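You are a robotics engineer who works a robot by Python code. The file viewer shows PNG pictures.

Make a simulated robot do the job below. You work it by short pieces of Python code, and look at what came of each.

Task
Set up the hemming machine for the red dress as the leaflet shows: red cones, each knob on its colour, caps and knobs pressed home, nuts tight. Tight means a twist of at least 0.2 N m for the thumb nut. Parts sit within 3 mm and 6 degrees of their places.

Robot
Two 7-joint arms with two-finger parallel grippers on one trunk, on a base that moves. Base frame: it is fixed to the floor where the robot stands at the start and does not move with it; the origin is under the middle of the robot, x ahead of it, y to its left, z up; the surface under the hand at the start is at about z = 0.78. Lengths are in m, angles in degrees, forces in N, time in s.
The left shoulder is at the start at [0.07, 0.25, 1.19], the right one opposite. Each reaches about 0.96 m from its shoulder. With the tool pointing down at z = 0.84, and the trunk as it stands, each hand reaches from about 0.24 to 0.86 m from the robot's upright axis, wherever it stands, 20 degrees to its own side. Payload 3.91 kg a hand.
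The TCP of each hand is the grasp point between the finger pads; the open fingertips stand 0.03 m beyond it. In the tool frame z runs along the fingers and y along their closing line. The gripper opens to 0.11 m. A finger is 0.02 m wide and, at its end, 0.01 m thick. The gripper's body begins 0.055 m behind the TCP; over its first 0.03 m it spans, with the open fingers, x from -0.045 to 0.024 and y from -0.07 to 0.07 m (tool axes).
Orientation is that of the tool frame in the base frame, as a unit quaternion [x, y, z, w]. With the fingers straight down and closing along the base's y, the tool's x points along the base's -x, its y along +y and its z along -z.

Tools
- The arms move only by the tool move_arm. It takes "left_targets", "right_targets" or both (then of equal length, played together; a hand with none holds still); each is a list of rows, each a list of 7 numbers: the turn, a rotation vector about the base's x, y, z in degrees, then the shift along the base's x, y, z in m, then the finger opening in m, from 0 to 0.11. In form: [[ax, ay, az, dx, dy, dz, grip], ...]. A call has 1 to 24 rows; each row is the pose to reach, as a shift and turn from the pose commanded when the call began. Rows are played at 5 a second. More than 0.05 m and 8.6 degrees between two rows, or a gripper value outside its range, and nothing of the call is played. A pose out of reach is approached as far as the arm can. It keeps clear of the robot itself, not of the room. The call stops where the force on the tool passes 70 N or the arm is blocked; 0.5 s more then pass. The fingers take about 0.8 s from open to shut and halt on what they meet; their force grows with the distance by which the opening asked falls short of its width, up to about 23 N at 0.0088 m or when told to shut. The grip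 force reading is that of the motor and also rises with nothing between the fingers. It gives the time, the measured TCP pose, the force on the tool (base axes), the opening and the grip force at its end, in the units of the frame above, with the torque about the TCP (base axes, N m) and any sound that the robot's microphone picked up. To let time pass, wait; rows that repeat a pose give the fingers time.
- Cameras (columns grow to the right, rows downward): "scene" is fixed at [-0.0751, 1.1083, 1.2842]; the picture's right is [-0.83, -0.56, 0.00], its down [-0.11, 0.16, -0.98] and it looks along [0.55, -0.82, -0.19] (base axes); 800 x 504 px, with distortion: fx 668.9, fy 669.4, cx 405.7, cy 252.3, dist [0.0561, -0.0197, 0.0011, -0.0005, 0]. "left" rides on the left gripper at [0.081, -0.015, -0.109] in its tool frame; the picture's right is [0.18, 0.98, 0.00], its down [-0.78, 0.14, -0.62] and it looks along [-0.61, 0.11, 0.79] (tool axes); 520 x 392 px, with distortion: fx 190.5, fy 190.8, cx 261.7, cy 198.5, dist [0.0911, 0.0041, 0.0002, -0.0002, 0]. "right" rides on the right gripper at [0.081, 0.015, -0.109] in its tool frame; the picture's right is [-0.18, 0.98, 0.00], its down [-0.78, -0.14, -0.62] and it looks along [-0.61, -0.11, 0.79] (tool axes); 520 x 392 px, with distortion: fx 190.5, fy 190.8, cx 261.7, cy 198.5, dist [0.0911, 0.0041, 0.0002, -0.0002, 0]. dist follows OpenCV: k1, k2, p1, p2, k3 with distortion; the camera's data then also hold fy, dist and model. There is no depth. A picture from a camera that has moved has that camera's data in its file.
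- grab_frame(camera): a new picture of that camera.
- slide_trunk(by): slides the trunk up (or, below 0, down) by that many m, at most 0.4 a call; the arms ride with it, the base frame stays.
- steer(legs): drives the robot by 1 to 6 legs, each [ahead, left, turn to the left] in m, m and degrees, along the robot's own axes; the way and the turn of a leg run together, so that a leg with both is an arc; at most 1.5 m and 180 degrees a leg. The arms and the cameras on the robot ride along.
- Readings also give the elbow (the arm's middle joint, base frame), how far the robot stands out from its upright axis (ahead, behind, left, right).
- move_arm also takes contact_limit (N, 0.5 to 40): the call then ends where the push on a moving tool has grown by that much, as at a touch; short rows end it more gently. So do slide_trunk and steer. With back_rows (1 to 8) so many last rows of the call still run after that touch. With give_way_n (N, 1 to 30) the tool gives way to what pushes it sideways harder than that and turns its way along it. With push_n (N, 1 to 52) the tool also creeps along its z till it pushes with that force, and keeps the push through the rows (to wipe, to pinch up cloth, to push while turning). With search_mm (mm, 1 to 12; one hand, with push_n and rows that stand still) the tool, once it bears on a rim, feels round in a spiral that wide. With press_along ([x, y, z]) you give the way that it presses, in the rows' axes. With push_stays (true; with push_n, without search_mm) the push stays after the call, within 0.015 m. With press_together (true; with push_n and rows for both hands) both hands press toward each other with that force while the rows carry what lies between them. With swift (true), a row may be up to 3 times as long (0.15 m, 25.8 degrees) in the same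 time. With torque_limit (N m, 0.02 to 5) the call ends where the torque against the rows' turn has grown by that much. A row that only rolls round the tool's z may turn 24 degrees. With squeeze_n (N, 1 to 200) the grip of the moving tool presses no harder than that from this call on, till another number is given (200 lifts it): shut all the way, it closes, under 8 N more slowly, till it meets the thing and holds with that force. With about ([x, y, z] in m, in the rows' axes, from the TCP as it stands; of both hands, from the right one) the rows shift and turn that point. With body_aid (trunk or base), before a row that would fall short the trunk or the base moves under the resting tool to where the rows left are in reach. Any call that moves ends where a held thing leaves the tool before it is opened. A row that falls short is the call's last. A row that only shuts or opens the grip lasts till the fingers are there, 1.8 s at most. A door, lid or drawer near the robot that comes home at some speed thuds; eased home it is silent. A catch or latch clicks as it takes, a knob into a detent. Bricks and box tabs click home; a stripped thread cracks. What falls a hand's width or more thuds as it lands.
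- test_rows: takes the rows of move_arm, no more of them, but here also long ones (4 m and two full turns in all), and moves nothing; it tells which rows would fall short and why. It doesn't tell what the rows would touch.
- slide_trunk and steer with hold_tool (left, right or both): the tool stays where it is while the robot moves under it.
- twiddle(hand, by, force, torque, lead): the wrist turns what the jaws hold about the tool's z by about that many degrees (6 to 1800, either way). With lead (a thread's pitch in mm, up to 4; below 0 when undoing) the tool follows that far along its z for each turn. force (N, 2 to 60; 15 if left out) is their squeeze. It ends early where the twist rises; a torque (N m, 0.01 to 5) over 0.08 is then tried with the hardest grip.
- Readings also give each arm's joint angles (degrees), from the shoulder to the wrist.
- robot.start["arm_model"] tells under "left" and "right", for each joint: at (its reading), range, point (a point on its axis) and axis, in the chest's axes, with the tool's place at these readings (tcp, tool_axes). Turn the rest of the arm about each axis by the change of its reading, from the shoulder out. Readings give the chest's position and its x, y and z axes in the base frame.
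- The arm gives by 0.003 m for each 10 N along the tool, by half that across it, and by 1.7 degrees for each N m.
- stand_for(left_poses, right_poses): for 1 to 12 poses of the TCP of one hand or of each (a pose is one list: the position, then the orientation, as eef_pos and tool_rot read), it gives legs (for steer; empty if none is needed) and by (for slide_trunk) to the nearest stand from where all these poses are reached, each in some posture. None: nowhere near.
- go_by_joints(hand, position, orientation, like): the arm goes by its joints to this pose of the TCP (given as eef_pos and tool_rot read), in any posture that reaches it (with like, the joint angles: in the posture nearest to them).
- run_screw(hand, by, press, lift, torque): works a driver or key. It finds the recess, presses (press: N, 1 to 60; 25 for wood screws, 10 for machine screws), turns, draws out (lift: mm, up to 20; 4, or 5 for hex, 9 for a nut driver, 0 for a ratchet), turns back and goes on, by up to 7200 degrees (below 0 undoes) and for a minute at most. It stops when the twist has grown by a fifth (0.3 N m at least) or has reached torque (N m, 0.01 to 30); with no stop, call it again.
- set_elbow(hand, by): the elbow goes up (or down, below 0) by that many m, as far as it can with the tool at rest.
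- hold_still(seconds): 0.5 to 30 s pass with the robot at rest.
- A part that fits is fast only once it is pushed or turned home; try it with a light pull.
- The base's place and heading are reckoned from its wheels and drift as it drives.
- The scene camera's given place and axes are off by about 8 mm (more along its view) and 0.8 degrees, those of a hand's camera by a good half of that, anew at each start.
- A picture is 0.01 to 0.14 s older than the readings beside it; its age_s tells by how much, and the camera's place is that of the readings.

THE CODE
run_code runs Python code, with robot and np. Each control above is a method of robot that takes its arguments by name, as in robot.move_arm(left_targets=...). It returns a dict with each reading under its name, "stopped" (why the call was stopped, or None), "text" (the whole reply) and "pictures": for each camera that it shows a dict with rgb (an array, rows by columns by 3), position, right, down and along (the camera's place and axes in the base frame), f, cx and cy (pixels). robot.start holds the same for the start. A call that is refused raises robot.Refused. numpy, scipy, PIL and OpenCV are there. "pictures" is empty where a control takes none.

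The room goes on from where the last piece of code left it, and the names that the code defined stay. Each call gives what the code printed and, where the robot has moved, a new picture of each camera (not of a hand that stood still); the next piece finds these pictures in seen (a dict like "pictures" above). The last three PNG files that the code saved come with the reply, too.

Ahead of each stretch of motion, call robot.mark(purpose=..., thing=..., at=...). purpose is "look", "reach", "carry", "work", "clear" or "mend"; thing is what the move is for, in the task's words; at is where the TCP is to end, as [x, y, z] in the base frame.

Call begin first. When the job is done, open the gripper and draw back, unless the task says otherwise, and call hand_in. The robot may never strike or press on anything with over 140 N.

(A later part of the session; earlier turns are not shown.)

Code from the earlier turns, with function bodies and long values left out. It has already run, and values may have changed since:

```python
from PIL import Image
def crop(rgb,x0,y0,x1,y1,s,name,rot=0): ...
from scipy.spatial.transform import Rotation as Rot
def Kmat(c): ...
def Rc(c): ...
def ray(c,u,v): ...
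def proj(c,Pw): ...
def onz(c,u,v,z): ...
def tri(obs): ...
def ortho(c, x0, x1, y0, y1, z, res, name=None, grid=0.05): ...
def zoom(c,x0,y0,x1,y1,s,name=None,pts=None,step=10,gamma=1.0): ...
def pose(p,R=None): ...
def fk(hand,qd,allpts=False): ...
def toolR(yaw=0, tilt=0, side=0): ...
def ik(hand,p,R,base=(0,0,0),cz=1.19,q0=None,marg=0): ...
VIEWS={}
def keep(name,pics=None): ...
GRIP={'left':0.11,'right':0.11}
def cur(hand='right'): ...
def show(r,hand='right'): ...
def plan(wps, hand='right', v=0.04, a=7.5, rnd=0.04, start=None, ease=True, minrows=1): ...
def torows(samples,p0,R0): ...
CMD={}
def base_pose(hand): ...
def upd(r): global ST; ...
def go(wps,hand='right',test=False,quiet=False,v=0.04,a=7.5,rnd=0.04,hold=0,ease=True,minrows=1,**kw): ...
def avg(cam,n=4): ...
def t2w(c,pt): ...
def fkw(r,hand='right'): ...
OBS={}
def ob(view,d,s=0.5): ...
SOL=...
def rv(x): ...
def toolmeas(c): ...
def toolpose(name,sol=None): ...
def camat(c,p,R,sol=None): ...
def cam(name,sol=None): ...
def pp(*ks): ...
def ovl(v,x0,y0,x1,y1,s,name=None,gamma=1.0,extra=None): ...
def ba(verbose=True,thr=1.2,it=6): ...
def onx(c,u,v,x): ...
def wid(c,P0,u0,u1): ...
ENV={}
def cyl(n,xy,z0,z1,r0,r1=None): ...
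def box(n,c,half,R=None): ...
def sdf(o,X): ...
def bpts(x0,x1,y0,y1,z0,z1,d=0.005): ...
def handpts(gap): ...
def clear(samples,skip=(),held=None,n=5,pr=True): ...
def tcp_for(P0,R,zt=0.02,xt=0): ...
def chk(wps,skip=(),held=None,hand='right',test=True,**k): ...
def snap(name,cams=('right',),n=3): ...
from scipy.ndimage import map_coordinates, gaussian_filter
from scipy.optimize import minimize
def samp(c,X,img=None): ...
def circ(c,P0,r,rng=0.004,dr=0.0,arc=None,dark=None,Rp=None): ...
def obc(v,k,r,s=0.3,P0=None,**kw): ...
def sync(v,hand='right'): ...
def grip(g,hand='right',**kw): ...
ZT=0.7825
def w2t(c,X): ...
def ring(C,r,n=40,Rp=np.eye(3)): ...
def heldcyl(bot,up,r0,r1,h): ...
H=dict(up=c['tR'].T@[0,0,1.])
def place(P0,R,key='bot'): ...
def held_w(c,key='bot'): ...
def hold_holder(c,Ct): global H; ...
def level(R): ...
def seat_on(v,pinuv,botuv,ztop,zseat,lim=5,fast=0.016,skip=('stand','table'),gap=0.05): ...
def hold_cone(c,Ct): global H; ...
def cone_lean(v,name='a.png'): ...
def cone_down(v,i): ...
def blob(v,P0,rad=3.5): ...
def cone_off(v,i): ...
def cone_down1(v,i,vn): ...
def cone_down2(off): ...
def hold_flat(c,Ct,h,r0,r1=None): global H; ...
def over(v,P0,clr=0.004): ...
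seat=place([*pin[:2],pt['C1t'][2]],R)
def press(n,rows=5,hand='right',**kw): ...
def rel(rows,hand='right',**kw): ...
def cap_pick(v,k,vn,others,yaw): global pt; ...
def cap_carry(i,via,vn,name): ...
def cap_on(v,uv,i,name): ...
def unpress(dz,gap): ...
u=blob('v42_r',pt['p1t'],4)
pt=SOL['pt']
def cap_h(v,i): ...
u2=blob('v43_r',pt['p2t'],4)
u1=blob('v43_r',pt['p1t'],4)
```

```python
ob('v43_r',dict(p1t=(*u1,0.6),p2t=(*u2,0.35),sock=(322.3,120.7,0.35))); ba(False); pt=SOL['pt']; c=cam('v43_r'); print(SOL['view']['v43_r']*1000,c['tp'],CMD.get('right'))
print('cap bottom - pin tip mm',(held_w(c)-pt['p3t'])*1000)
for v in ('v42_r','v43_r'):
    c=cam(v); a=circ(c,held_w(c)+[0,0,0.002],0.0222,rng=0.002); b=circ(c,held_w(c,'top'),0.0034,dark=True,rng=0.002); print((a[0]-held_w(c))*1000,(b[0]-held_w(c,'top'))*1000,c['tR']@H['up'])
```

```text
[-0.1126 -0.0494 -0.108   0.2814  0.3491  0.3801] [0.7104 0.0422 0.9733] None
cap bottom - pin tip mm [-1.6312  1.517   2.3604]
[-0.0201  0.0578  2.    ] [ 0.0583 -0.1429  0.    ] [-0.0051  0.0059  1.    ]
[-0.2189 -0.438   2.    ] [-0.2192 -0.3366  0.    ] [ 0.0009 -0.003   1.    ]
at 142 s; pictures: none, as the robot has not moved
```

```python
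robot.mark(purpose="mend",thing="centre the third cap on the rear spool pin",at=list(seat))
sync('v43_r'); p0,R=base_pose('right'); d=np.array([0.0017,-0.0013,0])
go([(p0+d+[0,0,0.0015],R)],quiet=True)
seat=np.r_[(p0+d)[:2],0.9505]
r=go([(seat,R)],v=0.0035,ease=False,contact_limit=6)
if r['right_eef_pos'][2]<0.957:
    robot.mark(purpose="work",thing="press the third cap home",at=list(seat)); r=press(18)
```

```text
t 144.3 pos [0.7117 0.041  0.9514] z [-0.0084  0.0058 -0.9999] x [0.0411 0.9991 0.0055] F [0.5, 0.3, 0.7] M [-0.01, -0.03, -0.02] gap 0.0144 gf 22.6 
   q [71.5, 38.9, -66.1, 85.5, -105.1, 100.2, -21.1] stopped: None
   > right joints allow a turn about the tool's z of: [200.0, -150.0]
t 145.5 pos [0.7115 0.0418 0.9489] z [-0.0027  0.0085 -1.    ] x [0.041  0.9991 0.0084] F [0.3, -2.0, 17.9] M [-0.05, 0.01, 0.05] gap 0.0144 gf 23.0 
   q [71.3, 38.8, -66.2, 85.3, -105.4, 99.7, -21.4] stopped: None
   > right joints allow a turn about the tool's z of: [200.0, -150.0]
   > heard: snap
at 146 s; pictures: scene, right
```

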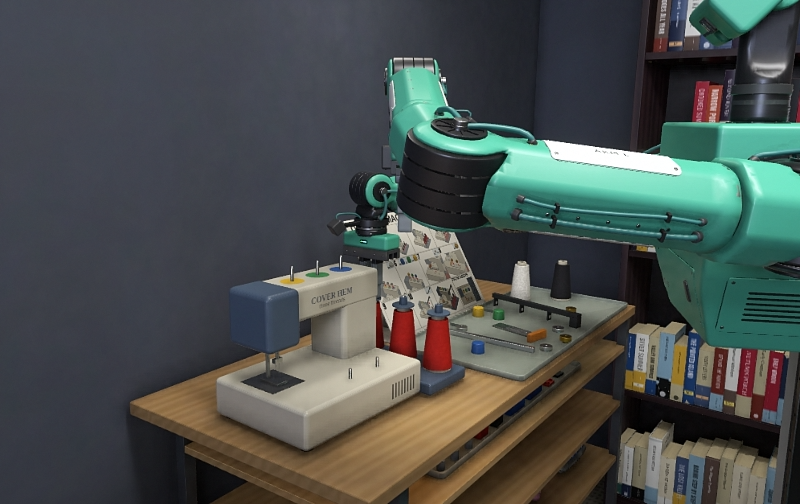

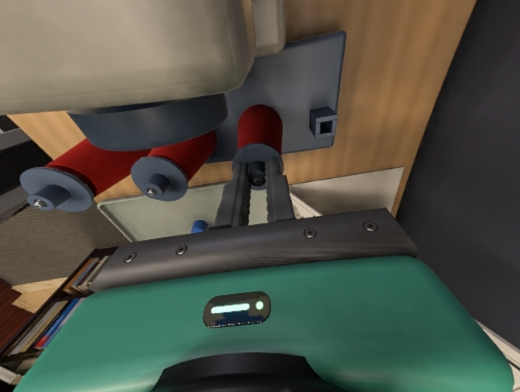

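```python
cyl('CAP3',pt['p3t'],0.9136,0.9185,0.0225); cyl('CAPh3',pt['p3t'],0.9136,0.934,0.008)
p0,R0=cur()
robot.mark(purpose="clear",thing="third cap",at=list(p0+[0,0,0.04]))
unpress(0.0095,0.03); snap('v44',('right',),1); sync('v44_r')
for i in'123': cyl('d'+i,pt['d'+i],ZT,0.7912,0.014)
pp('d1','d2','d3')
box('rib1',[0.675,-0.2615,0.784],[0.022,0.0035,0.007],Rot.from_euler('z',-1,degrees=True))
ZD=0.8143
R=toolR(-82,0); pg=np.r_[pt['d1'][:2],ZD]
w=[(p0+[0,0,0.04],R0,0.03,0.025),([0.675,-0.05,0.985],R0),([0.648,-0.215,0.92],R,0.042),(pg+[0,0,0.035],R,0.042)]
sm=plan(w,start=(*base_pose('right'),0.03),rnd=0.04)
o=clear(sm+[(pg,R,0.04)],skip=('table','stand','CAP3','C3')); assert o[0][0]>4
s=np.linspace(0,1,len(sm)+1)[1:]; s=s*s*(3-2*s); lrows=[[0,0,0,-0.11*a,0.16*a,0.02*a,0.11] for a in s]
rrows=torows(sm,*base_pose('right')); print(robot.test_rows(left_targets=lrows,right_targets=rrows)['text'])
robot.mark(purpose="reach",thing="first tension disc",at=list(pg))
r=upd(robot.move_arm(left_targets=lrows,right_targets=rrows)); GRIP['right']=0.042; CMD['right']=sm[-1][:2]; show(r); show(r,'left')
snap('v45',('right',))
obc('v45_r','d1',0.0036,dark=True,rng=0.005); ba(False); pt=SOL['pt']; pp('d1'); print(SOL['view']['v45_r']*1000)
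ovl('v45_r',60,60,400,240,4,'a.png',gamma=0.8)
```

```text
t 146.6 pos [0.7111 0.0426 0.9497] z [-0.0084  0.003  -1.    ] x [0.0424 0.9991 0.0026] F [-0.5, -0.8, 4.6] M [-0.02, -0.07, -0.05] gap 0.0301 gf 0.1 
   q [71.5, 38.6, -66.3, 85.2, -105.2, 100.2, -21.2] stopped: None
   > right joints allow a turn about the tool's z of: [200.0, -150.0]
d1 [ 0.6503 -0.2413  0.7914] [0.4 0.4 0.6]
d2 [ 0.434  -0.2293  0.7915] [0.4 0.5 0.7]
d3 [ 0.4589 -0.3704  0.7914] [0.4 0.5 0.7]
clear [(6.1, 'd1', 'fing', 12), (6.7, 'CAPh3', 'fing', 0), (9.6, 'pin3', 'fing', 0), (10.0, 'rib1', 'fing', 12), (22.8, 'mast', 'fing', 12)]
every row is in reach
t 150.1 pos [ 0.6504 -0.2431  0.8485] z [-0.0043  0.0011 -1.    ] x [-0.1383  0.9904  0.0017] F [0.3, -0.2, -0.6] M [0.0, 0.03, 0.0] gap 0.0415 gf 0.0 
   q [50.7, 77.0, -65.4, 104.6, -101.6, 78.6, -46.8] stopped: None
   > left joints allow a turn about the tool's z of: [60.0, -310.0]
   > right joints allow a turn about the tool's z of: [220.0, -120.0]
t 150.1 pos [0.3834 0.3954 1.1642] z [-0.002  -0.0004 -1.    ] x [-0.9101 -0.4145  0.002 ] F [-0.3, -0.2, 0.6] M [-0.01, -0.01, -0.02] gap 0.1101 gf 0.0 
   q [105.1, 46.0, -81.2, 110.0, -73.1, 104.6, -113.0] stopped: None
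   > left joints allow a turn about the tool's z of: [60.0, -310.0]
   > right joints allow a turn about the tool's z of: [220.0, -120.0]
v45_r d1 [ 0.6498 -0.2421  0.7914] r 3.6 sc 4.1 [256.7 154.9]
d1 [ 0.6502 -0.2414  0.7916] [0.4 0.4 0.6]
[ 0.3858  0.4589 -0.2306  0.0581 -0.0501 -0.0025]
at 150 s; pictures: scene, right, left, a.png
```

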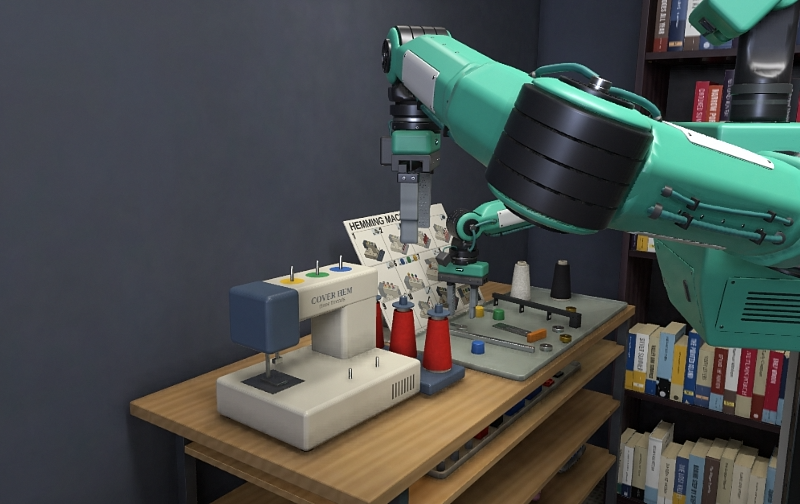

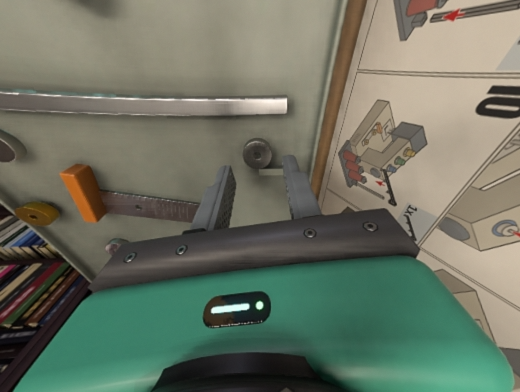

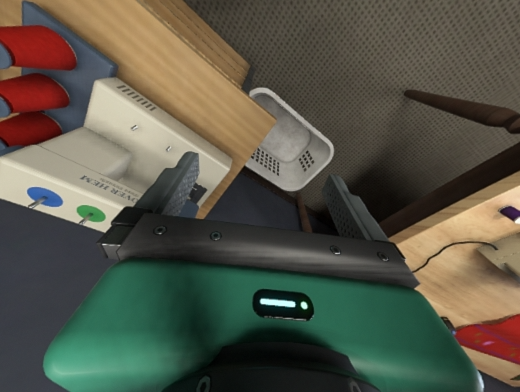

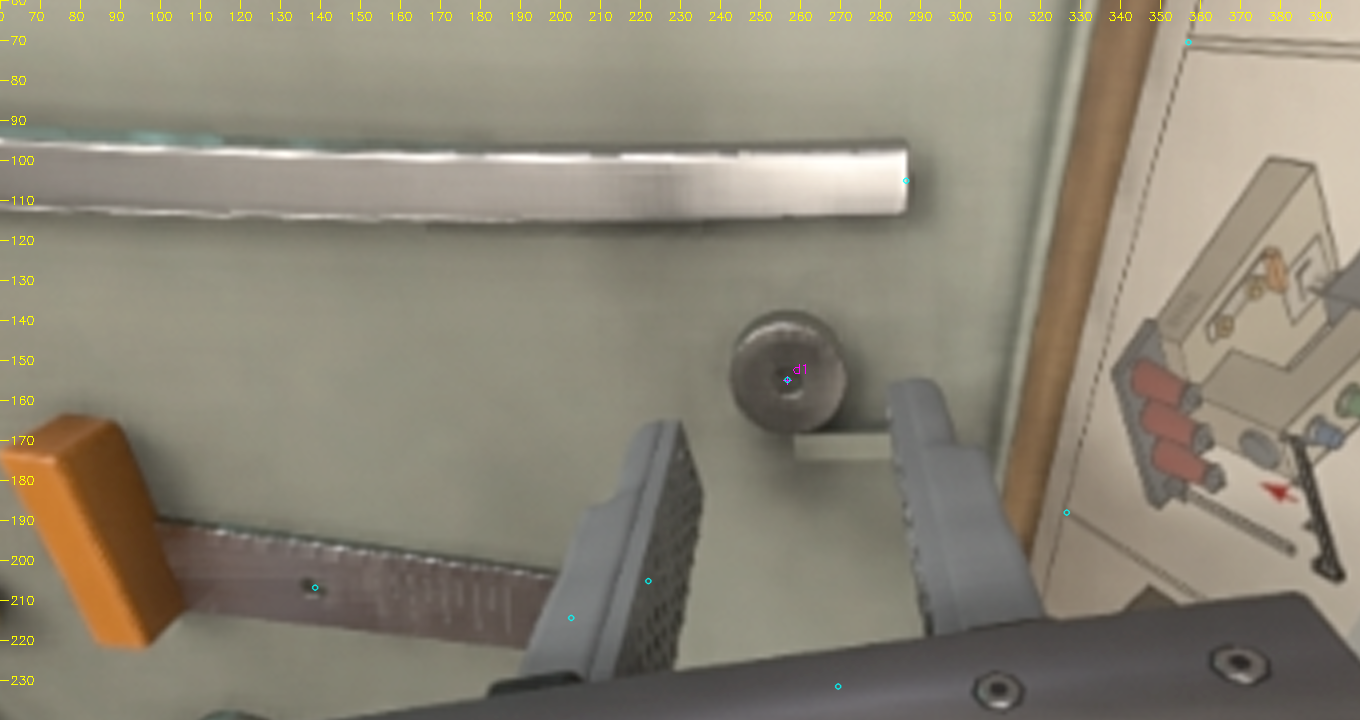

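```python
ob('v45_r',dict(mf=(286.8,105.3),g1=(138.3,206.8),l2=(326.6,188)))
ba(False); pt=SOL['pt']
def cylfit(c,top,r,h,rng=0.003,r1=None,free_h=False,B=None):
    # silhouette of an upright cylinder: far arc of the top, near arc of the bottom
    if isinstance(c,str): c=cam(c)
    top=np.array(top,float); r1=r if r1 is None else r1; img=gaussian_filter(c['rgb'].astype(float),(0.4,0.4,0)); hp=0.7*np.linalg.norm(top-c['position'])/c['f']
    a0=np.arctan2(*(top-c['position'])[1::-1]); a=np.radians(np.linspace(-62,62,32)); U=lambda t: np.stack([np.cos(t),np.sin(t),0*t],1)
    Uf,Un=U(a0+a),U(a0+np.pi+a)
    def sc(x):
        C=top+[x[0],x[1],0]; hh=h+(x[2] if len(x)>2 else 0); Cb=C-[0,0,hh]
        g=np.r_[np.linalg.norm(samp(c,C+Uf*(r+hp),img)-samp(c,C+Uf*(r-hp),img),axis=1),np.linalg.norm(samp(c,Cb+Un*(r1+hp),img)-samp(c,Cb+Un*(r1-hp),img),axis=1)]
        return -np.sqrt(g+2).mean()
    gs=np.arange(-rng,rng+1e-9,0.0005); b=min(((sc([x,y]),x,y) for x in gs for y in gs)); x0=np.array(list(b[1:])+([0] if free_h else []))
    o=minimize(sc,x0,method='Nelder-Mead',options=dict(initial_simplex=np.vstack([x0,x0+np.eye(len(x0))*0.0004]),xatol=1e-5,fatol=1e-4))
    return top+[o.x[0],o.x[1],0],h+(o.x[2] if free_h else 0),-o.fun
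print(cylfit('v45_r',pt['d1'],0.014,0.009,free_h=True),cylfit('v8_r',pt['d2'],0.014,0.009,free_h=True),cylfit('v11_r',pt['d3'],0.014,0.009,free_h=True),pt['d2'],pt['d3'])
ZD=pt['d1'][2]+0.023; print(ZD)
sync('v45_r'); R=toolR(-82,0); pg=np.r_[pt['d1'][:2],ZD]
r=go([(pg+[0,0,0.02],R,0.04),(pg,R,0.04)],v=0.015)
r=grip(0.016)
snap('v46',('right',)); c=cam('v46_r')
Ct=circ(c,pt['d1'],0.0036,dark=True); Cf=cylfit(c,pt['d1'],0.014,0.009); print(Ct,Cf)
a=ovl('v46_r',215,130,305,210,9,'a.png',gamma=0.7,extra=np.vstack([ring(*Ct[:2],12),ring(Cf[0],0.014),ring(Cf[0]-[0,0,0.009],0.014)]))
ovl('v46_r',0,40,400,240,3.5,'b.png',gamma=0.8)
```

```text
(array([ 0.6503, -0.2419,  0.7916]), np.float64(0.008838577399605304), np.float64(6.471786613189907)) (array([ 0.4344, -0.2296,  0.7917]), np.float64(0.008464920879350751), np.float64(7.477722115308935)) (array([ 0.4586, -0.3706,  0.7916]), np.float64(0.009411077318211876), np.float64(8.632663164709749)) [ 0.434  -0.2293  0.7917] [ 0.4589 -0.3704  0.7916]
0.8145918432663075
t 151.3 pos [ 0.6497 -0.2401  0.8127] z [ 0.0017 -0.0041 -1.    ] x [-0.1396  0.9902 -0.0043] F [-0.3, -0.3, 0.5] M [-0.03, 0.04, 0.01] gap 0.0404 gf 0.0 
   q [48.2, 75.2, -66.7, 103.0, -104.2, 75.5, -46.1] stopped: None
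   > right joints allow a turn about the tool's z of: [220.0, -120.0]
t 151.8 pos [ 0.6495 -0.24    0.813 ] z [ 0.0017 -0.0041 -1.    ] x [-0.1396  0.9902 -0.0043] F [-0.1, -0.4, 1.8] M [0.0, -0.04, 0.05] gap 0.0271 gf 22.7 
   q [48.2, 75.2, -66.7, 103.1, -104.2, 75.5, -46.1] stopped: None
   > right joints allow a turn about the tool's z of: [220.0, -120.0]
(array([ 0.6492, -0.241 ,  0.7916]), 0.0036, np.float64(2.80992106135133)) (array([ 0.6499, -0.2417,  0.7916]), 0.009, np.float64(4.762594434040911))
at 152 s; pictures: scene, right, a.png, b.png
```

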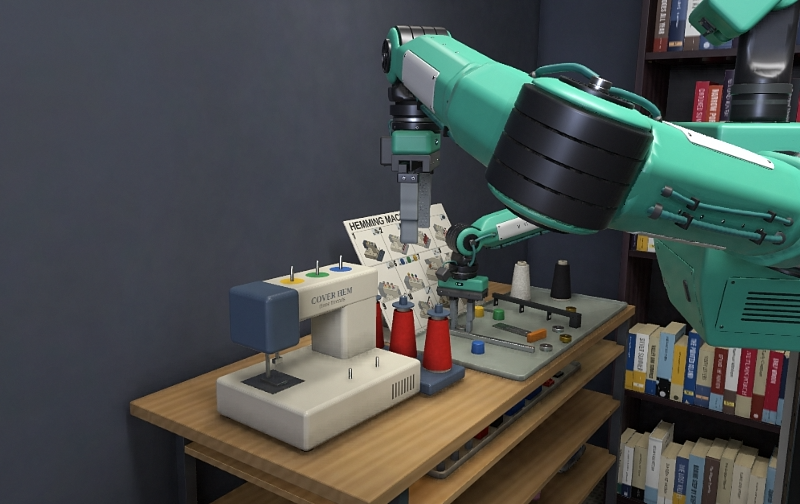

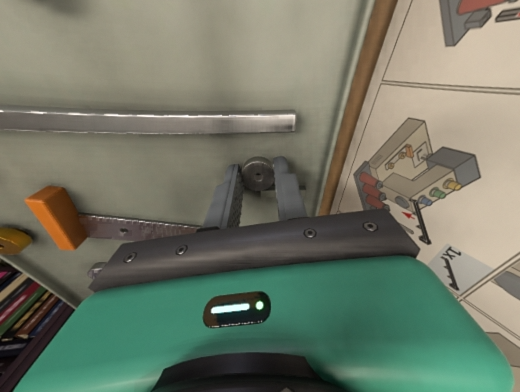

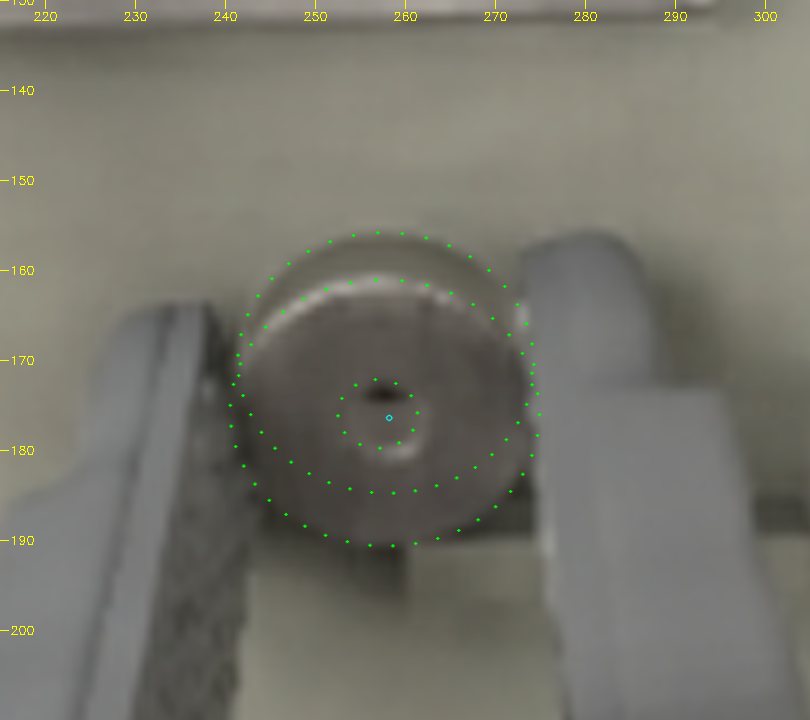

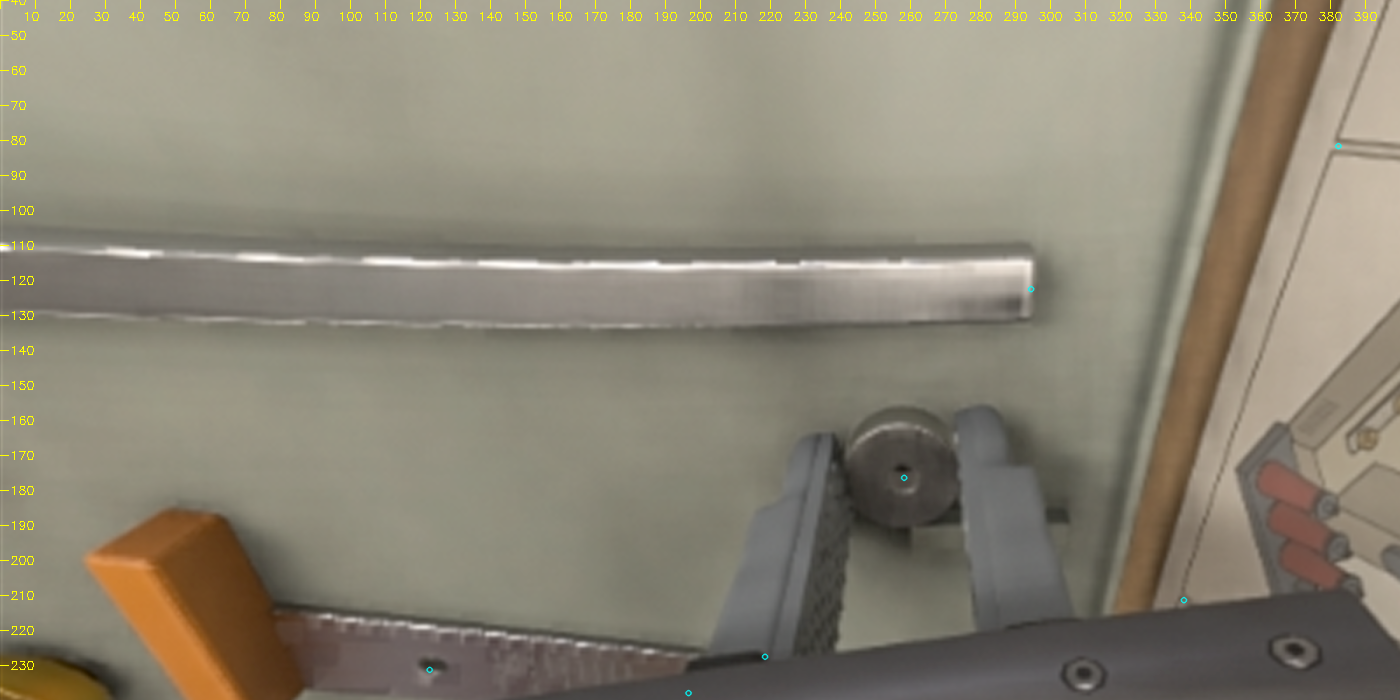

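```python
ob('v46_r',dict(mf=(294.8,122.7),g1=(123.2,230.8),l2=(338,211.4))); ba(False); pt=SOL['pt']; c=cam('v46_r'); Cf=cylfit(c,pt['d1'],0.014,0.009)
hold_flat(c,Cf[0],0.009,0.014); ENV.pop('d1'); sync('v46_r')
for k in'YGB': cyl('post'+k,pt[k+'b'],1.0,1.0285,0.003)
def post_carry(k,via,vn,name,yaw=-84,clr=0.009,off=0.025,rad=0.014,hh=0.009,lift=0.07):
    p0,R0=base_pose('right'); R=level(toolR(yaw,0)); P_=pt[k+'t']; hov=place(P_+np.r_[-off*R.apply([1,0,0])[:2],clr],R)
    w=[(p0+[0,0,lift],R0,None,0.03),([*via,1.045],R),([P_[0]-0.02,0.06,hov[2]+0.012],R),(hov+[0,-0.015,0.004],R),(hov,R,None,0.02)]
    o=clear(plan(w,start=(p0,R0,2*rad),rnd=0.06),skip=('table',('held','rib1'),('fing','rib1')),held=H['pts']); assert o[0][0]>6
    t=go(w,rnd=0.06,test=True); assert 'every row' in t['text']
    robot.mark(purpose="carry",thing=name,at=list(place(pt[k+'b'],R)))
    go(w,rnd=0.06); snap(vn,('right','scene')); c=cam(vn+'_r')
    ex=np.vstack([ring(held_w(c),rad),ring(held_w(c,'top'),rad)])
    a=ovl(vn+'_r',205,90,305,200,8,None,gamma=0.7,extra=ex); u=proj(cam(vn+'_s'),P_)[0]; b=ovl(vn+'_s',int(u[0])-25,int(u[1])-30,int(u[0])+30,int(u[1])+25,16,None,gamma=0.7,extra=ex)
    Image.fromarray(np.hstack([a,b])).save('a.png'); ovl(vn+'_r',60,20,420,240,4,'b.png',gamma=0.8)
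post_carry('Y',(0.65,-0.10),'v47',"first tension disc onto the yellow post")
```

```text
in hand [-0.0014 -0.      0.0313] [-0.0045 -0.0004 -1.    ]
clear [(12.3, 'postY', 'held', 18), (15.4, 'postG', 'held', 16), (16.3, 'postB', 'held', 15), (23.3, 'mast', 'fing', 0), (35.8, 'arm', 'held', 18)]
19 rows; every row is in reach
t 156.7 pos [0.6993 0.2655 1.0713] z [ 0.0002 -0.0028 -1.    ] x [-0.1073  0.9942 -0.0028] F [0.5, -0.1, -1.0] M [0.01, -0.01, -0.02] gap 0.0271 gf 23.4 
   q [92.4, 8.3, -79.4, 53.3, -94.9, 100.1, -27.2] stopped: None
   > right joints allow a turn about the tool's z of: [200.0, -140.0]
at 157 s; pictures: scene, right, a.png, b.png
```

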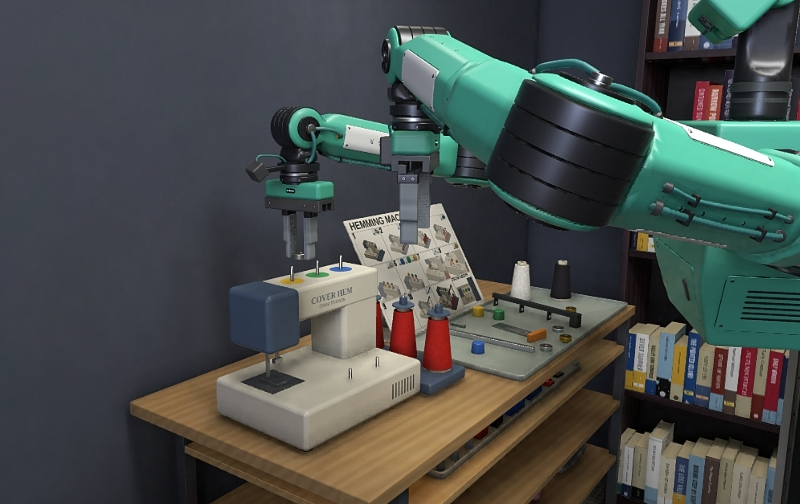

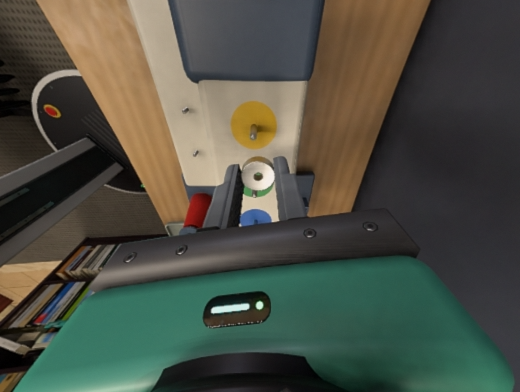

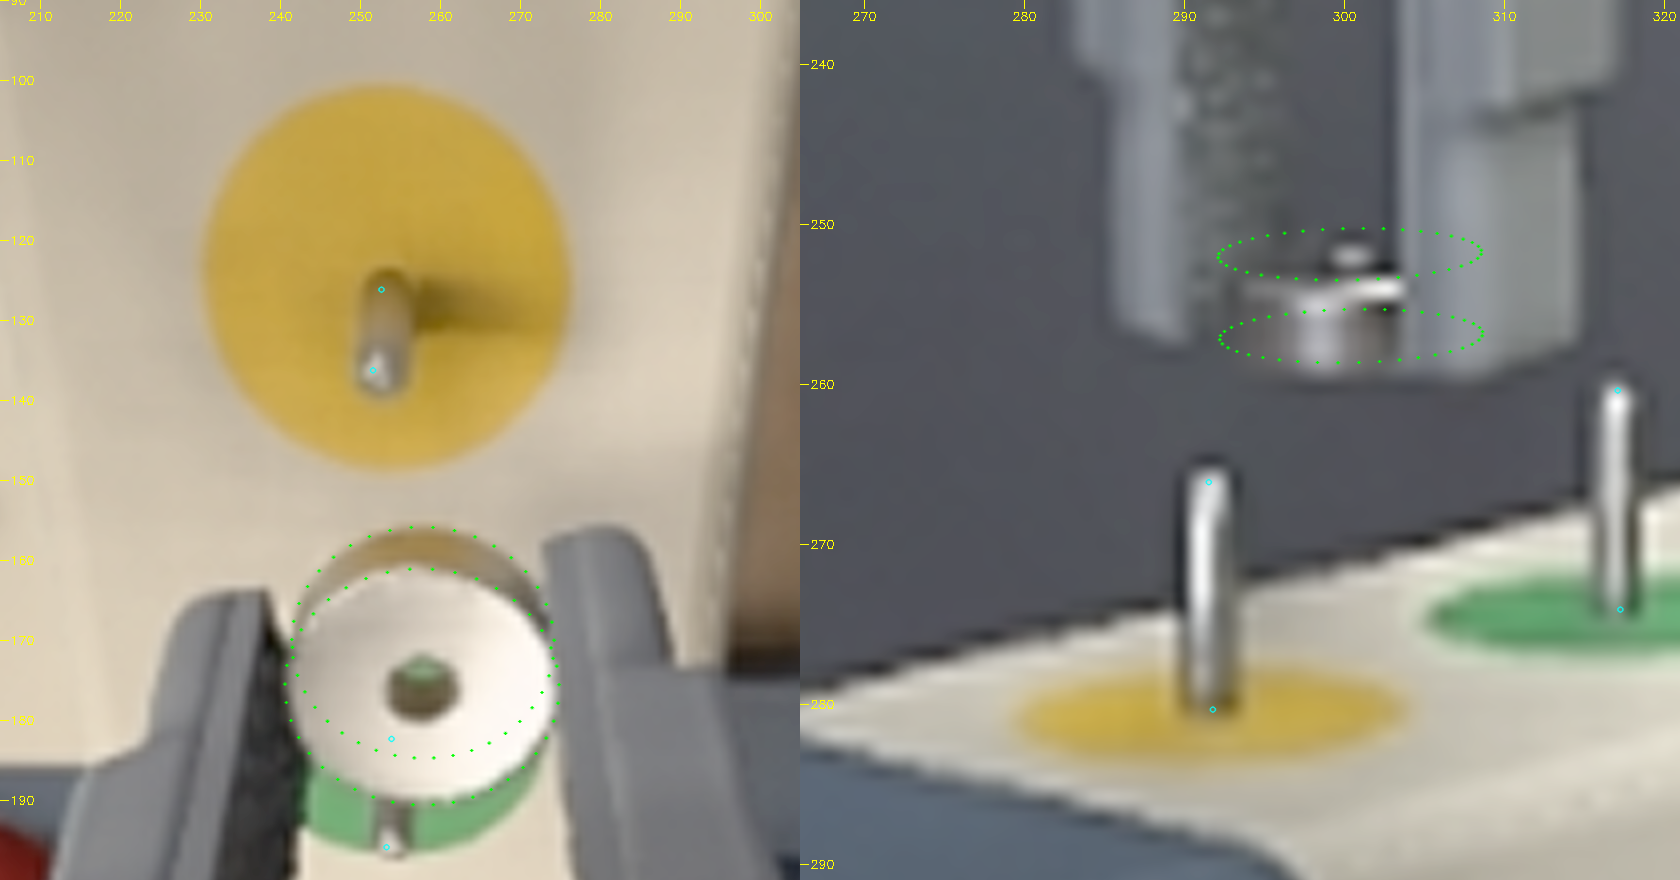

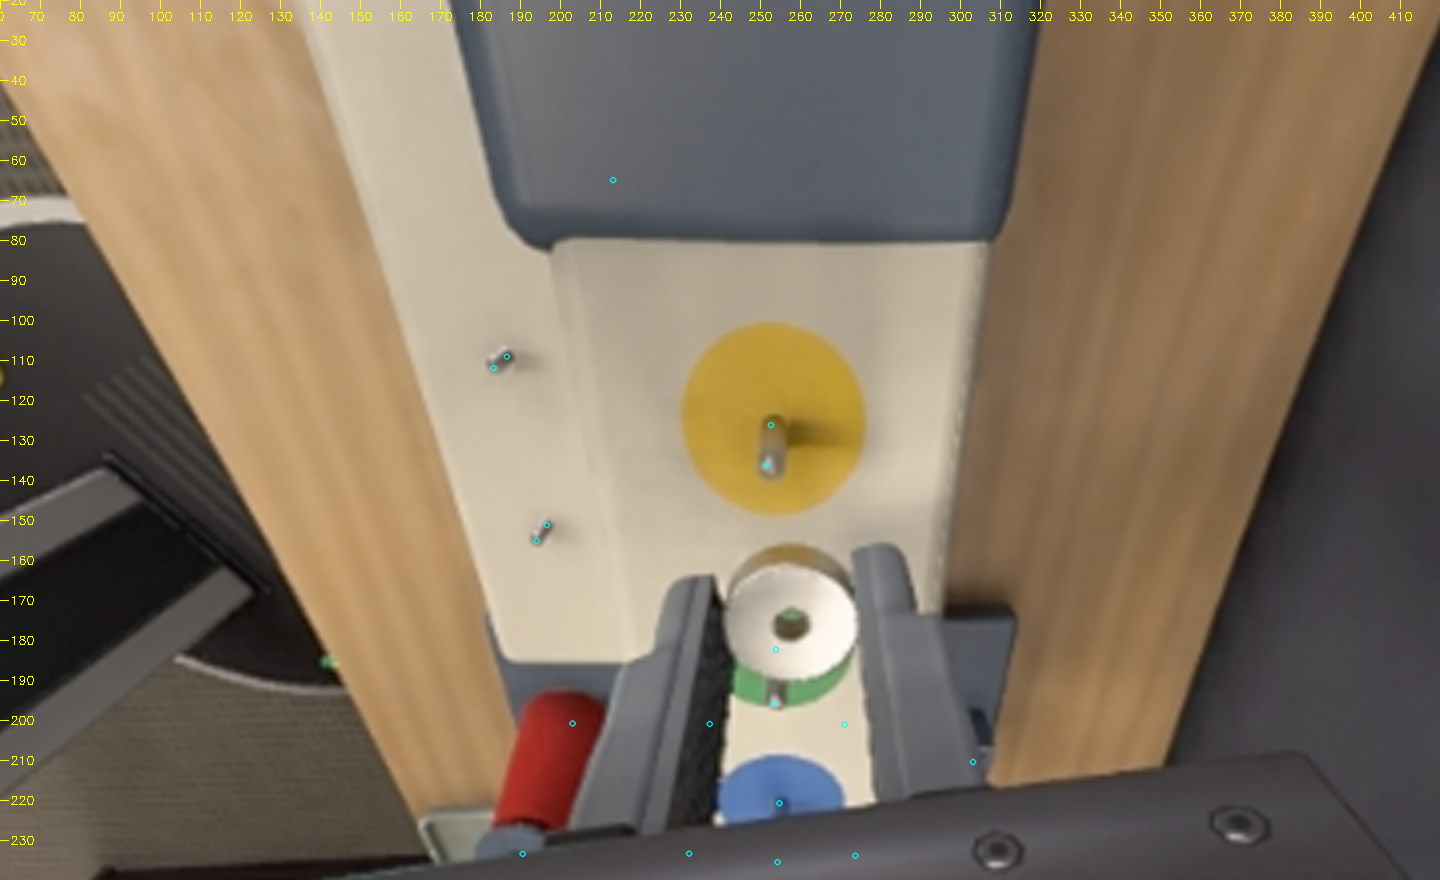

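```python
obc('v47_r','Yb',0.021,dr=1,s=0.25); obc('v16_r','Bb',0.021,dr=1,s=0.3); obc('v47_r','Bb',0.021,arc=(0,180),s=0.5); obc('v0_l','Yb',0.021,s=0.4); obc('v1_r','Yb',0.021,s=0.4)
ob('v47_r',dict(Yt=(252.5,136.6,0.4),Gt=(253.9,194.6,0.7),s2t=(183.4,111.8),s2b=(186.5,108.8),s1t=(194.2,154.8),s1b=(196.6,151.4)))
ba(False); pt=SOL['pt']; pp('Yb','Yt','Gb','Bb','Bt'); print(SOL['view']['v47_r']*1000)
c=cam('v47_r'); top=circ(c,held_w(c,'top'),0.0036,dark=True,rng=0.002)[0]; print('top in hand shift',(w2t(c,top)-H['top'])*1000); H['top']=(H['top']+w2t(c,top))/2; H['bot']=H['top']-H['up']*0.009
def post_on(v,k,zseat,lim=5,extra=0.003,bias=0.0003):
    c=cam(v); b=circ(c,pt[k+'b'],0.021,rng=0.002)[0]; P_=np.r_[b[:2],pt[k+'t'][2]]+[0,bias,0]; print('post',P_)
    tgt,R=over(v,P_); seat=place([*P_[:2],zseat],R); print('seat',seat)
    r=go([(seat-[0,0,extra],R)],v=0.0035,ease=False,contact_limit=lim); return r,seat
r,seat=post_on('v47_r','Y',pt['Yb'][2])
```

```text
v47_r Yb [0.6975 0.2895 1.004 ] r 20.9 sc 7.0 [253.4 126.7]
v16_r Bb [0.6871 0.1702 1.0039] r 21.0 sc 9.5 [161.5  32.4]
v47_r Bb [0.6877 0.1698 1.0039] r 21.0 sc 10.3 [255.1 220.7]
v0_l Yb [0.6977 0.2897 1.004 ] r 21.0 sc 7.5 [398.8 232.7]
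v1_r Yb [0.6966 0.2892 1.004 ] r 21.0 sc 7.6 [453.8 261.6]
Yb [0.6971 0.2895 1.004 ] [0.5 0.6 0.7]
Yt [0.697  0.2896 1.0288] [0.5 0.6 0.7]
Gb [0.6922 0.2299 1.004 ] [0.6 0.7 0.7]
Bb [0.6872 0.1701 1.004 ] [0.5 0.6 0.7]
Bt [0.6873 0.1701 1.0287] [0.6 0.7 0.7]
[-0.3388 -0.0022  0.035  -0.1367 -0.2378  0.1274]
top in hand shift [ 0.4053  0.1357 -0.001 ]
post [0.6971 0.2897 1.0288]
shift mm [-2.2426 25.5657 -7.1584]
seat [0.6969 0.2911 1.0353]
t 160.6 pos [0.6978 0.291  1.0348] z [ 0.0002 -0.0028 -1.    ] x [-0.1073  0.9942 -0.0028] F [0.6, -0.5, 0.9] M [-0.01, -0.04, -0.04] gap 0.0271 gf 23.6 
   q [90.3, 4.3, -80.9, 48.3, -96.2, 97.0, -28.3] stopped: stopped in row 10 (right hand): the force on the tool changed by as much as was asked; the commanded pose now lies on the row's line, as far along as the tool got
   > right joints allow a turn about the tool's z of: [200.0, -140.0]
   > stopped in row 10 (right hand): the force on the tool changed by as much as was asked; the commanded pose now lies on the row's line, as far along as the tool got
at 161 s; pictures: scene, right
```

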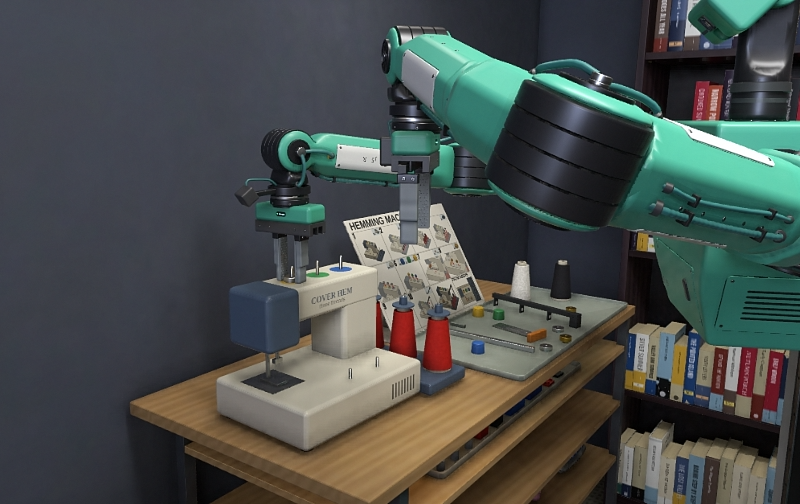

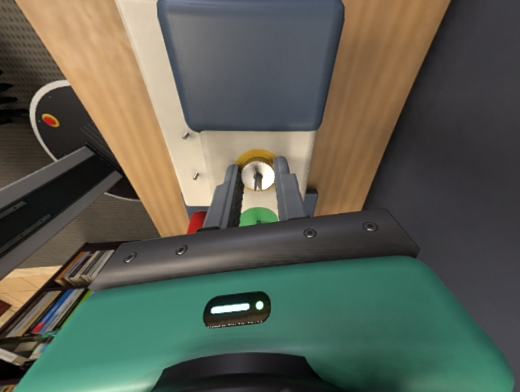

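```python
ims=[ortho(cam(v),0.385,0.51,-0.40,-0.17,0.7827,0.0003,None,0.02) for v in('v8_r','v3_r','v0_r','v11_r')]
Image.fromarray(np.vstack([np.hstack(ims[:2]),np.hstack(ims[2:])])).save('a.png')
pp('nut1','mn','g1','g2')
```

```text
nut1 [ 0.4165 -0.3019  0.7979] [0.6 0.6 0.6]
mn [ 0.4482 -0.1951  0.7943] [0.6 0.6 0.9]
g1 [ 0.5113 -0.3031  0.7873] [0.4 0.4 0.6]
g2 [ 0.5798 -0.3188  0.787 ] [0.4 0.4 0.7]
at 161 s; pictures: a.png
```

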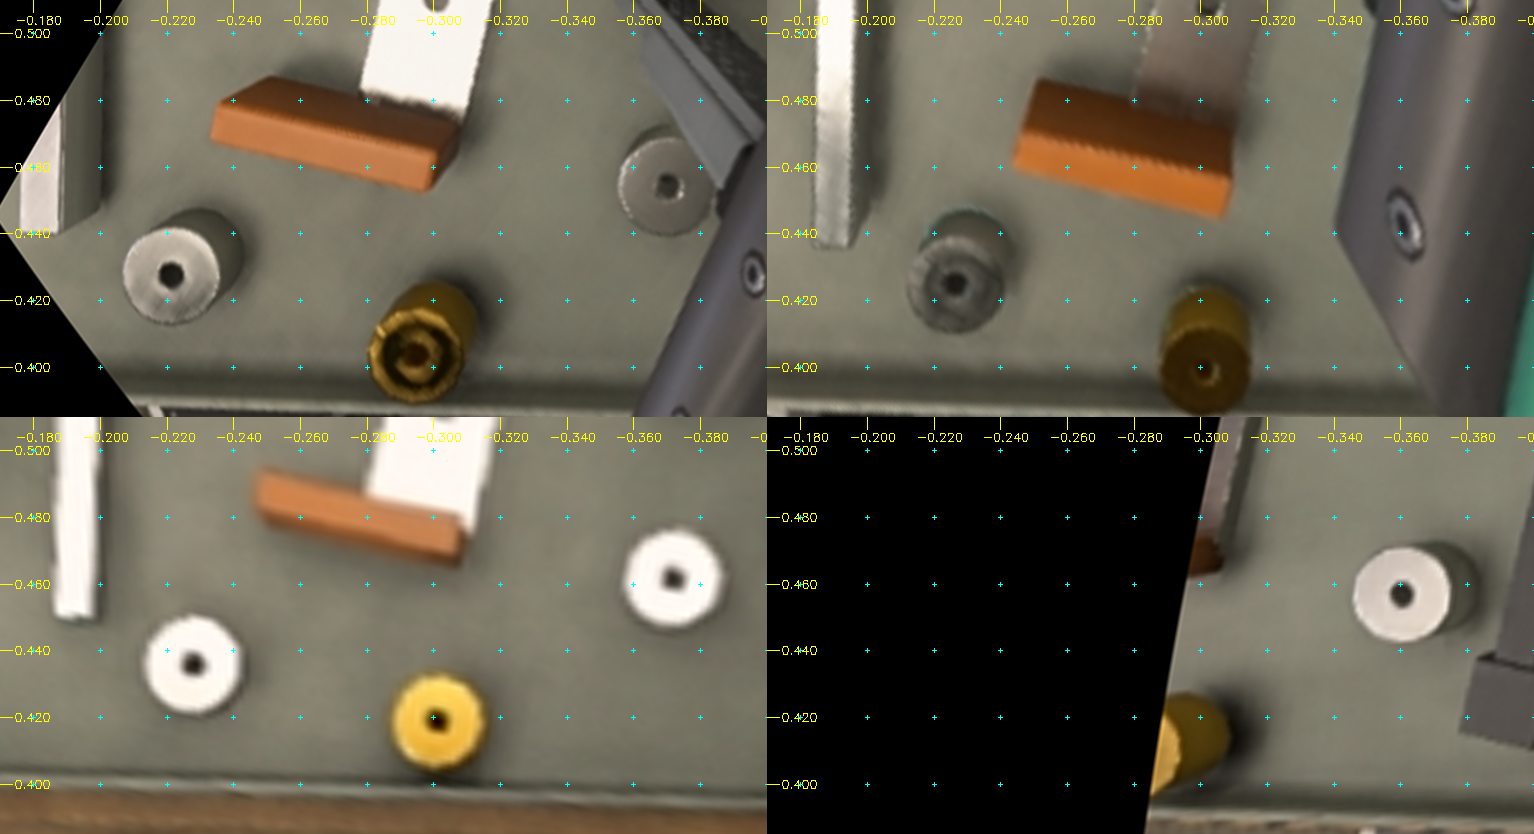

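```python
box('rim',[0.3955,-0.35,0.784],[0.003,0.35,0.006],Rot.from_euler('z',-1.2,degrees=True))
box('mast',[0.5625,-0.197,0.7885],[0.115,0.006,0.006],Rot.from_euler('z',-1,degrees=True)); box('fence',[0.4785,-0.279,0.793],[0.005,0.031,0.011],Rot.from_euler('z',-13,degrees=True)); cyl('nut1',pt['nut1'],ZT,0.798,0.0135)
def leave_post(k,gap,name,pg,R,gap2,skip=(),pre=0.035,unp=0):
    p0,R0=cur()
    robot.mark(purpose="clear",thing=name[0],at=list(p0+[0,0,0.05]))
    if unp: unpress(unp,gap)
    else: grip(gap)
    vn='v%d'%(len(VIEWS)+100); snap(vn,('right',),1); sync(vn+'_r')
    w=[(p0+[0,0,0.048],R0,gap,0.025),([p0[0]-0.03,0.07,p0[2]+0.05],R0),([pg[0]+0.01,pg[1]+0.05,0.935],R,gap2),(pg+[0,0,pre],R,gap2)]
    o=clear(plan(w,start=(*base_pose('right'),gap),rnd=0.035)+[(pg,R,gap2-0.004)],skip=('table','stand','arm')+tuple(skip)); assert o[0][0]>3
    t=go(w+[(pg,R)],rnd=0.035,test=True); assert 'every row' in t['text']
    robot.mark(purpose="reach",thing=name[1],at=list(pg))
    return go(w,rnd=0.035)
cyl('DY',pt['Yb'],1.004,1.013,0.014)
R=toolR(-90,0); pg=np.r_[pt['d2'][:2],0.815]
r=leave_post('Y',0.04,("first tension disc","second tension disc"),pg,R,0.04)
snap('v48',('right',)); ovl('v48_r',100,60,440,240,4,'a.png',gamma=0.8); print(cylfit('v48_r',pt['d2'],0.014,0.009,rng=0.004),pt['d2'])
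```

```text
t 161.1 pos [0.6975 0.2908 1.0347] z [-0.0012 -0.0043 -1.    ] x [-0.1073  0.9942 -0.0042] F [-0.8, 0.8, 0.3] M [-0.02, -0.02, -0.03] gap 0.04 gf 0.0 
   q [90.3, 4.4, -80.9, 48.4, -96.2, 97.1, -28.2] stopped: None
   > right joints allow a turn about the tool's z of: [200.0, -140.0]
clear [(4.1, 'd2', 'fing', 21), (4.8, 'rim', 'fing', 21), (6.7, 'DY', 'fing', 0), (14.9, 'fence', 'fing', 21), (16.5, 'postY', 'fing', 0)]
22 rows; every row is in reach
t 166.5 pos [ 0.4328 -0.2273  0.8518] z [ 0.0028 -0.     -1.    ] x [0.0071 1.     0.    ] F [0.2, 0.2, -0.5] M [0.01, 0.02, -0.01] gap 0.04 gf 0.2 
   q [60.2, 91.5, -91.7, 140.6, -115.2, 69.9, -11.7] stopped: None
   > right joints allow a turn about the tool's z of: [180.0, -160.0]
(array([ 0.4349, -0.2297,  0.7916]), 0.009, np.float64(4.917896413572942)) [ 0.434  -0.2293  0.7916]
at 166 s; pictures: scene, right, a.png
```

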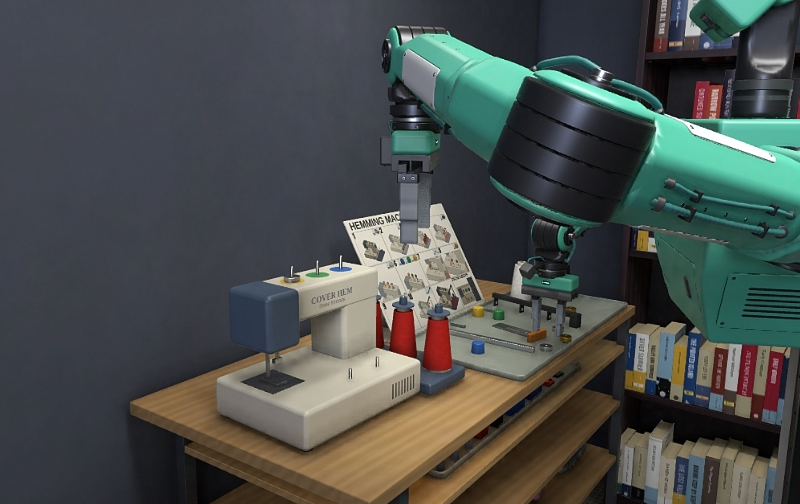

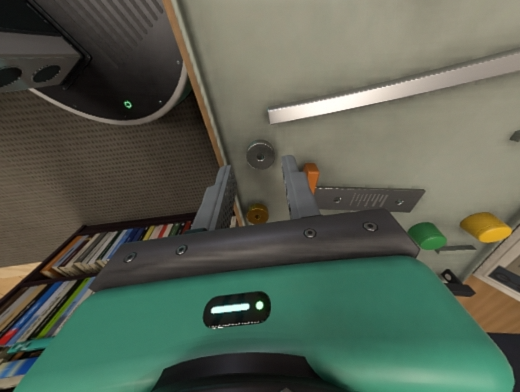

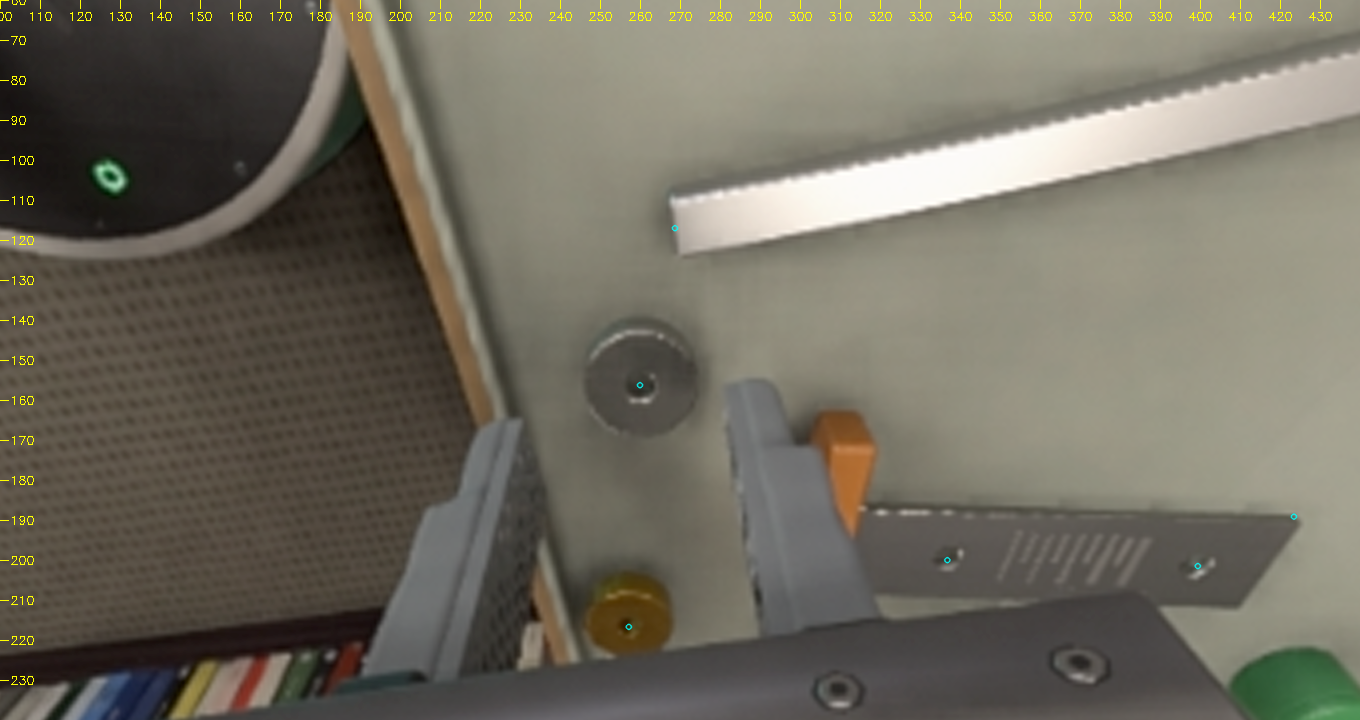

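```python
def obcyl(v,k,r,h,s=0.35,**kw):
    C=cylfit(v,SOL['pt'][k],r,h,**kw)[0]; uv=proj(cam(v),C)[0]; OBS[(v,k)]=(uv[0],uv[1],s); print(v,k,C,np.round(uv,1))
obcyl('v48_r','d2',0.014,0.009); ob('v48_r',dict(mn=(268.9,117),g1=(337.2,199.7),g2=(399.5,201.8),nut1=(257,216.8))); ba(False); pt=SOL['pt']
def flat_pick(v,k,vn,yaw,rad,h,dz,gap,feats=(),r1=None,shift=(0,0),tol=0.0025):
    global pt
    sync(v); R=toolR(yaw,0); pg=np.r_[pt[k][:2]+shift,pt[k][2]+dz]
    go([(pg+[0,0,0.02],R,gap),(pg,R,gap)],v=0.015,quiet=True)
    r=grip(2*rad-0.012); assert abs(r['right_finger_gap']-2*rad+0.001)<tol
    snap(vn,('right',)); c=cam(vn+'_r')
    Cf=cylfit(c,pt[k],rad,h,r1=r1); print(Cf,pt[k])
    hold_flat(c,Cf[0],h,rad); ENV.pop(k); sync(vn+'_r')
flat_pick('v48_r','d2','v49',-90,0.014,0.009,0.0235,0.037,shift=(0.0005,0))
post_carry('G',(0.52,-0.12),'v50',"second tension disc onto the green post")
```

```text
v48_r d2 [ 0.4349 -0.2297  0.7916] [260.8 156.4]
t 168.4 pos [ 0.4373 -0.2302  0.8148] z [-0.0028 -0.     -1.    ] x [-0.0042  1.      0.    ] F [0.2, -0.6, 0.4] M [0.01, 0.0, 0.0] gap 0.027 gf 22.9 
   q [56.5, 88.9, -94.1, 136.7, -119.7, 65.7, -11.5] stopped: None
   > right joints allow a turn about the tool's z of: [180.0, -160.0]
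(array([ 0.4368, -0.23  ,  0.7917]), 0.009, np.float64(4.041489542864568)) [ 0.4343 -0.2294  0.7917]
in hand [ 0.0004 -0.0003  0.0322] [ 0.0001 -0.0013 -1.    ]
clear [(12.0, 'postG', 'held', 18), (15.4, 'rim', 'fing', 0), (16.1, 'postB', 'held', 16), (17.2, 'mast', 'held', 0), (21.0, 'fence', 'fing', 0)]
19 rows; every row is in reach
t 173.3 pos [0.6953 0.2025 1.0692] z [-0.0015  0.0013 -1.    ] x [-0.1017  0.9948  0.0015] F [0.7, 0.4, -0.7] M [0.01, -0.01, 0.03] gap 0.027 gf 23.7 
   q [90.7, 18.7, -78.9, 67.3, -93.8, 100.4, -23.3] stopped: None
   > right joints allow a turn about the tool's z of: [190.0, -140.0]
at 173 s; pictures: scene, right, a.png, b.png
```

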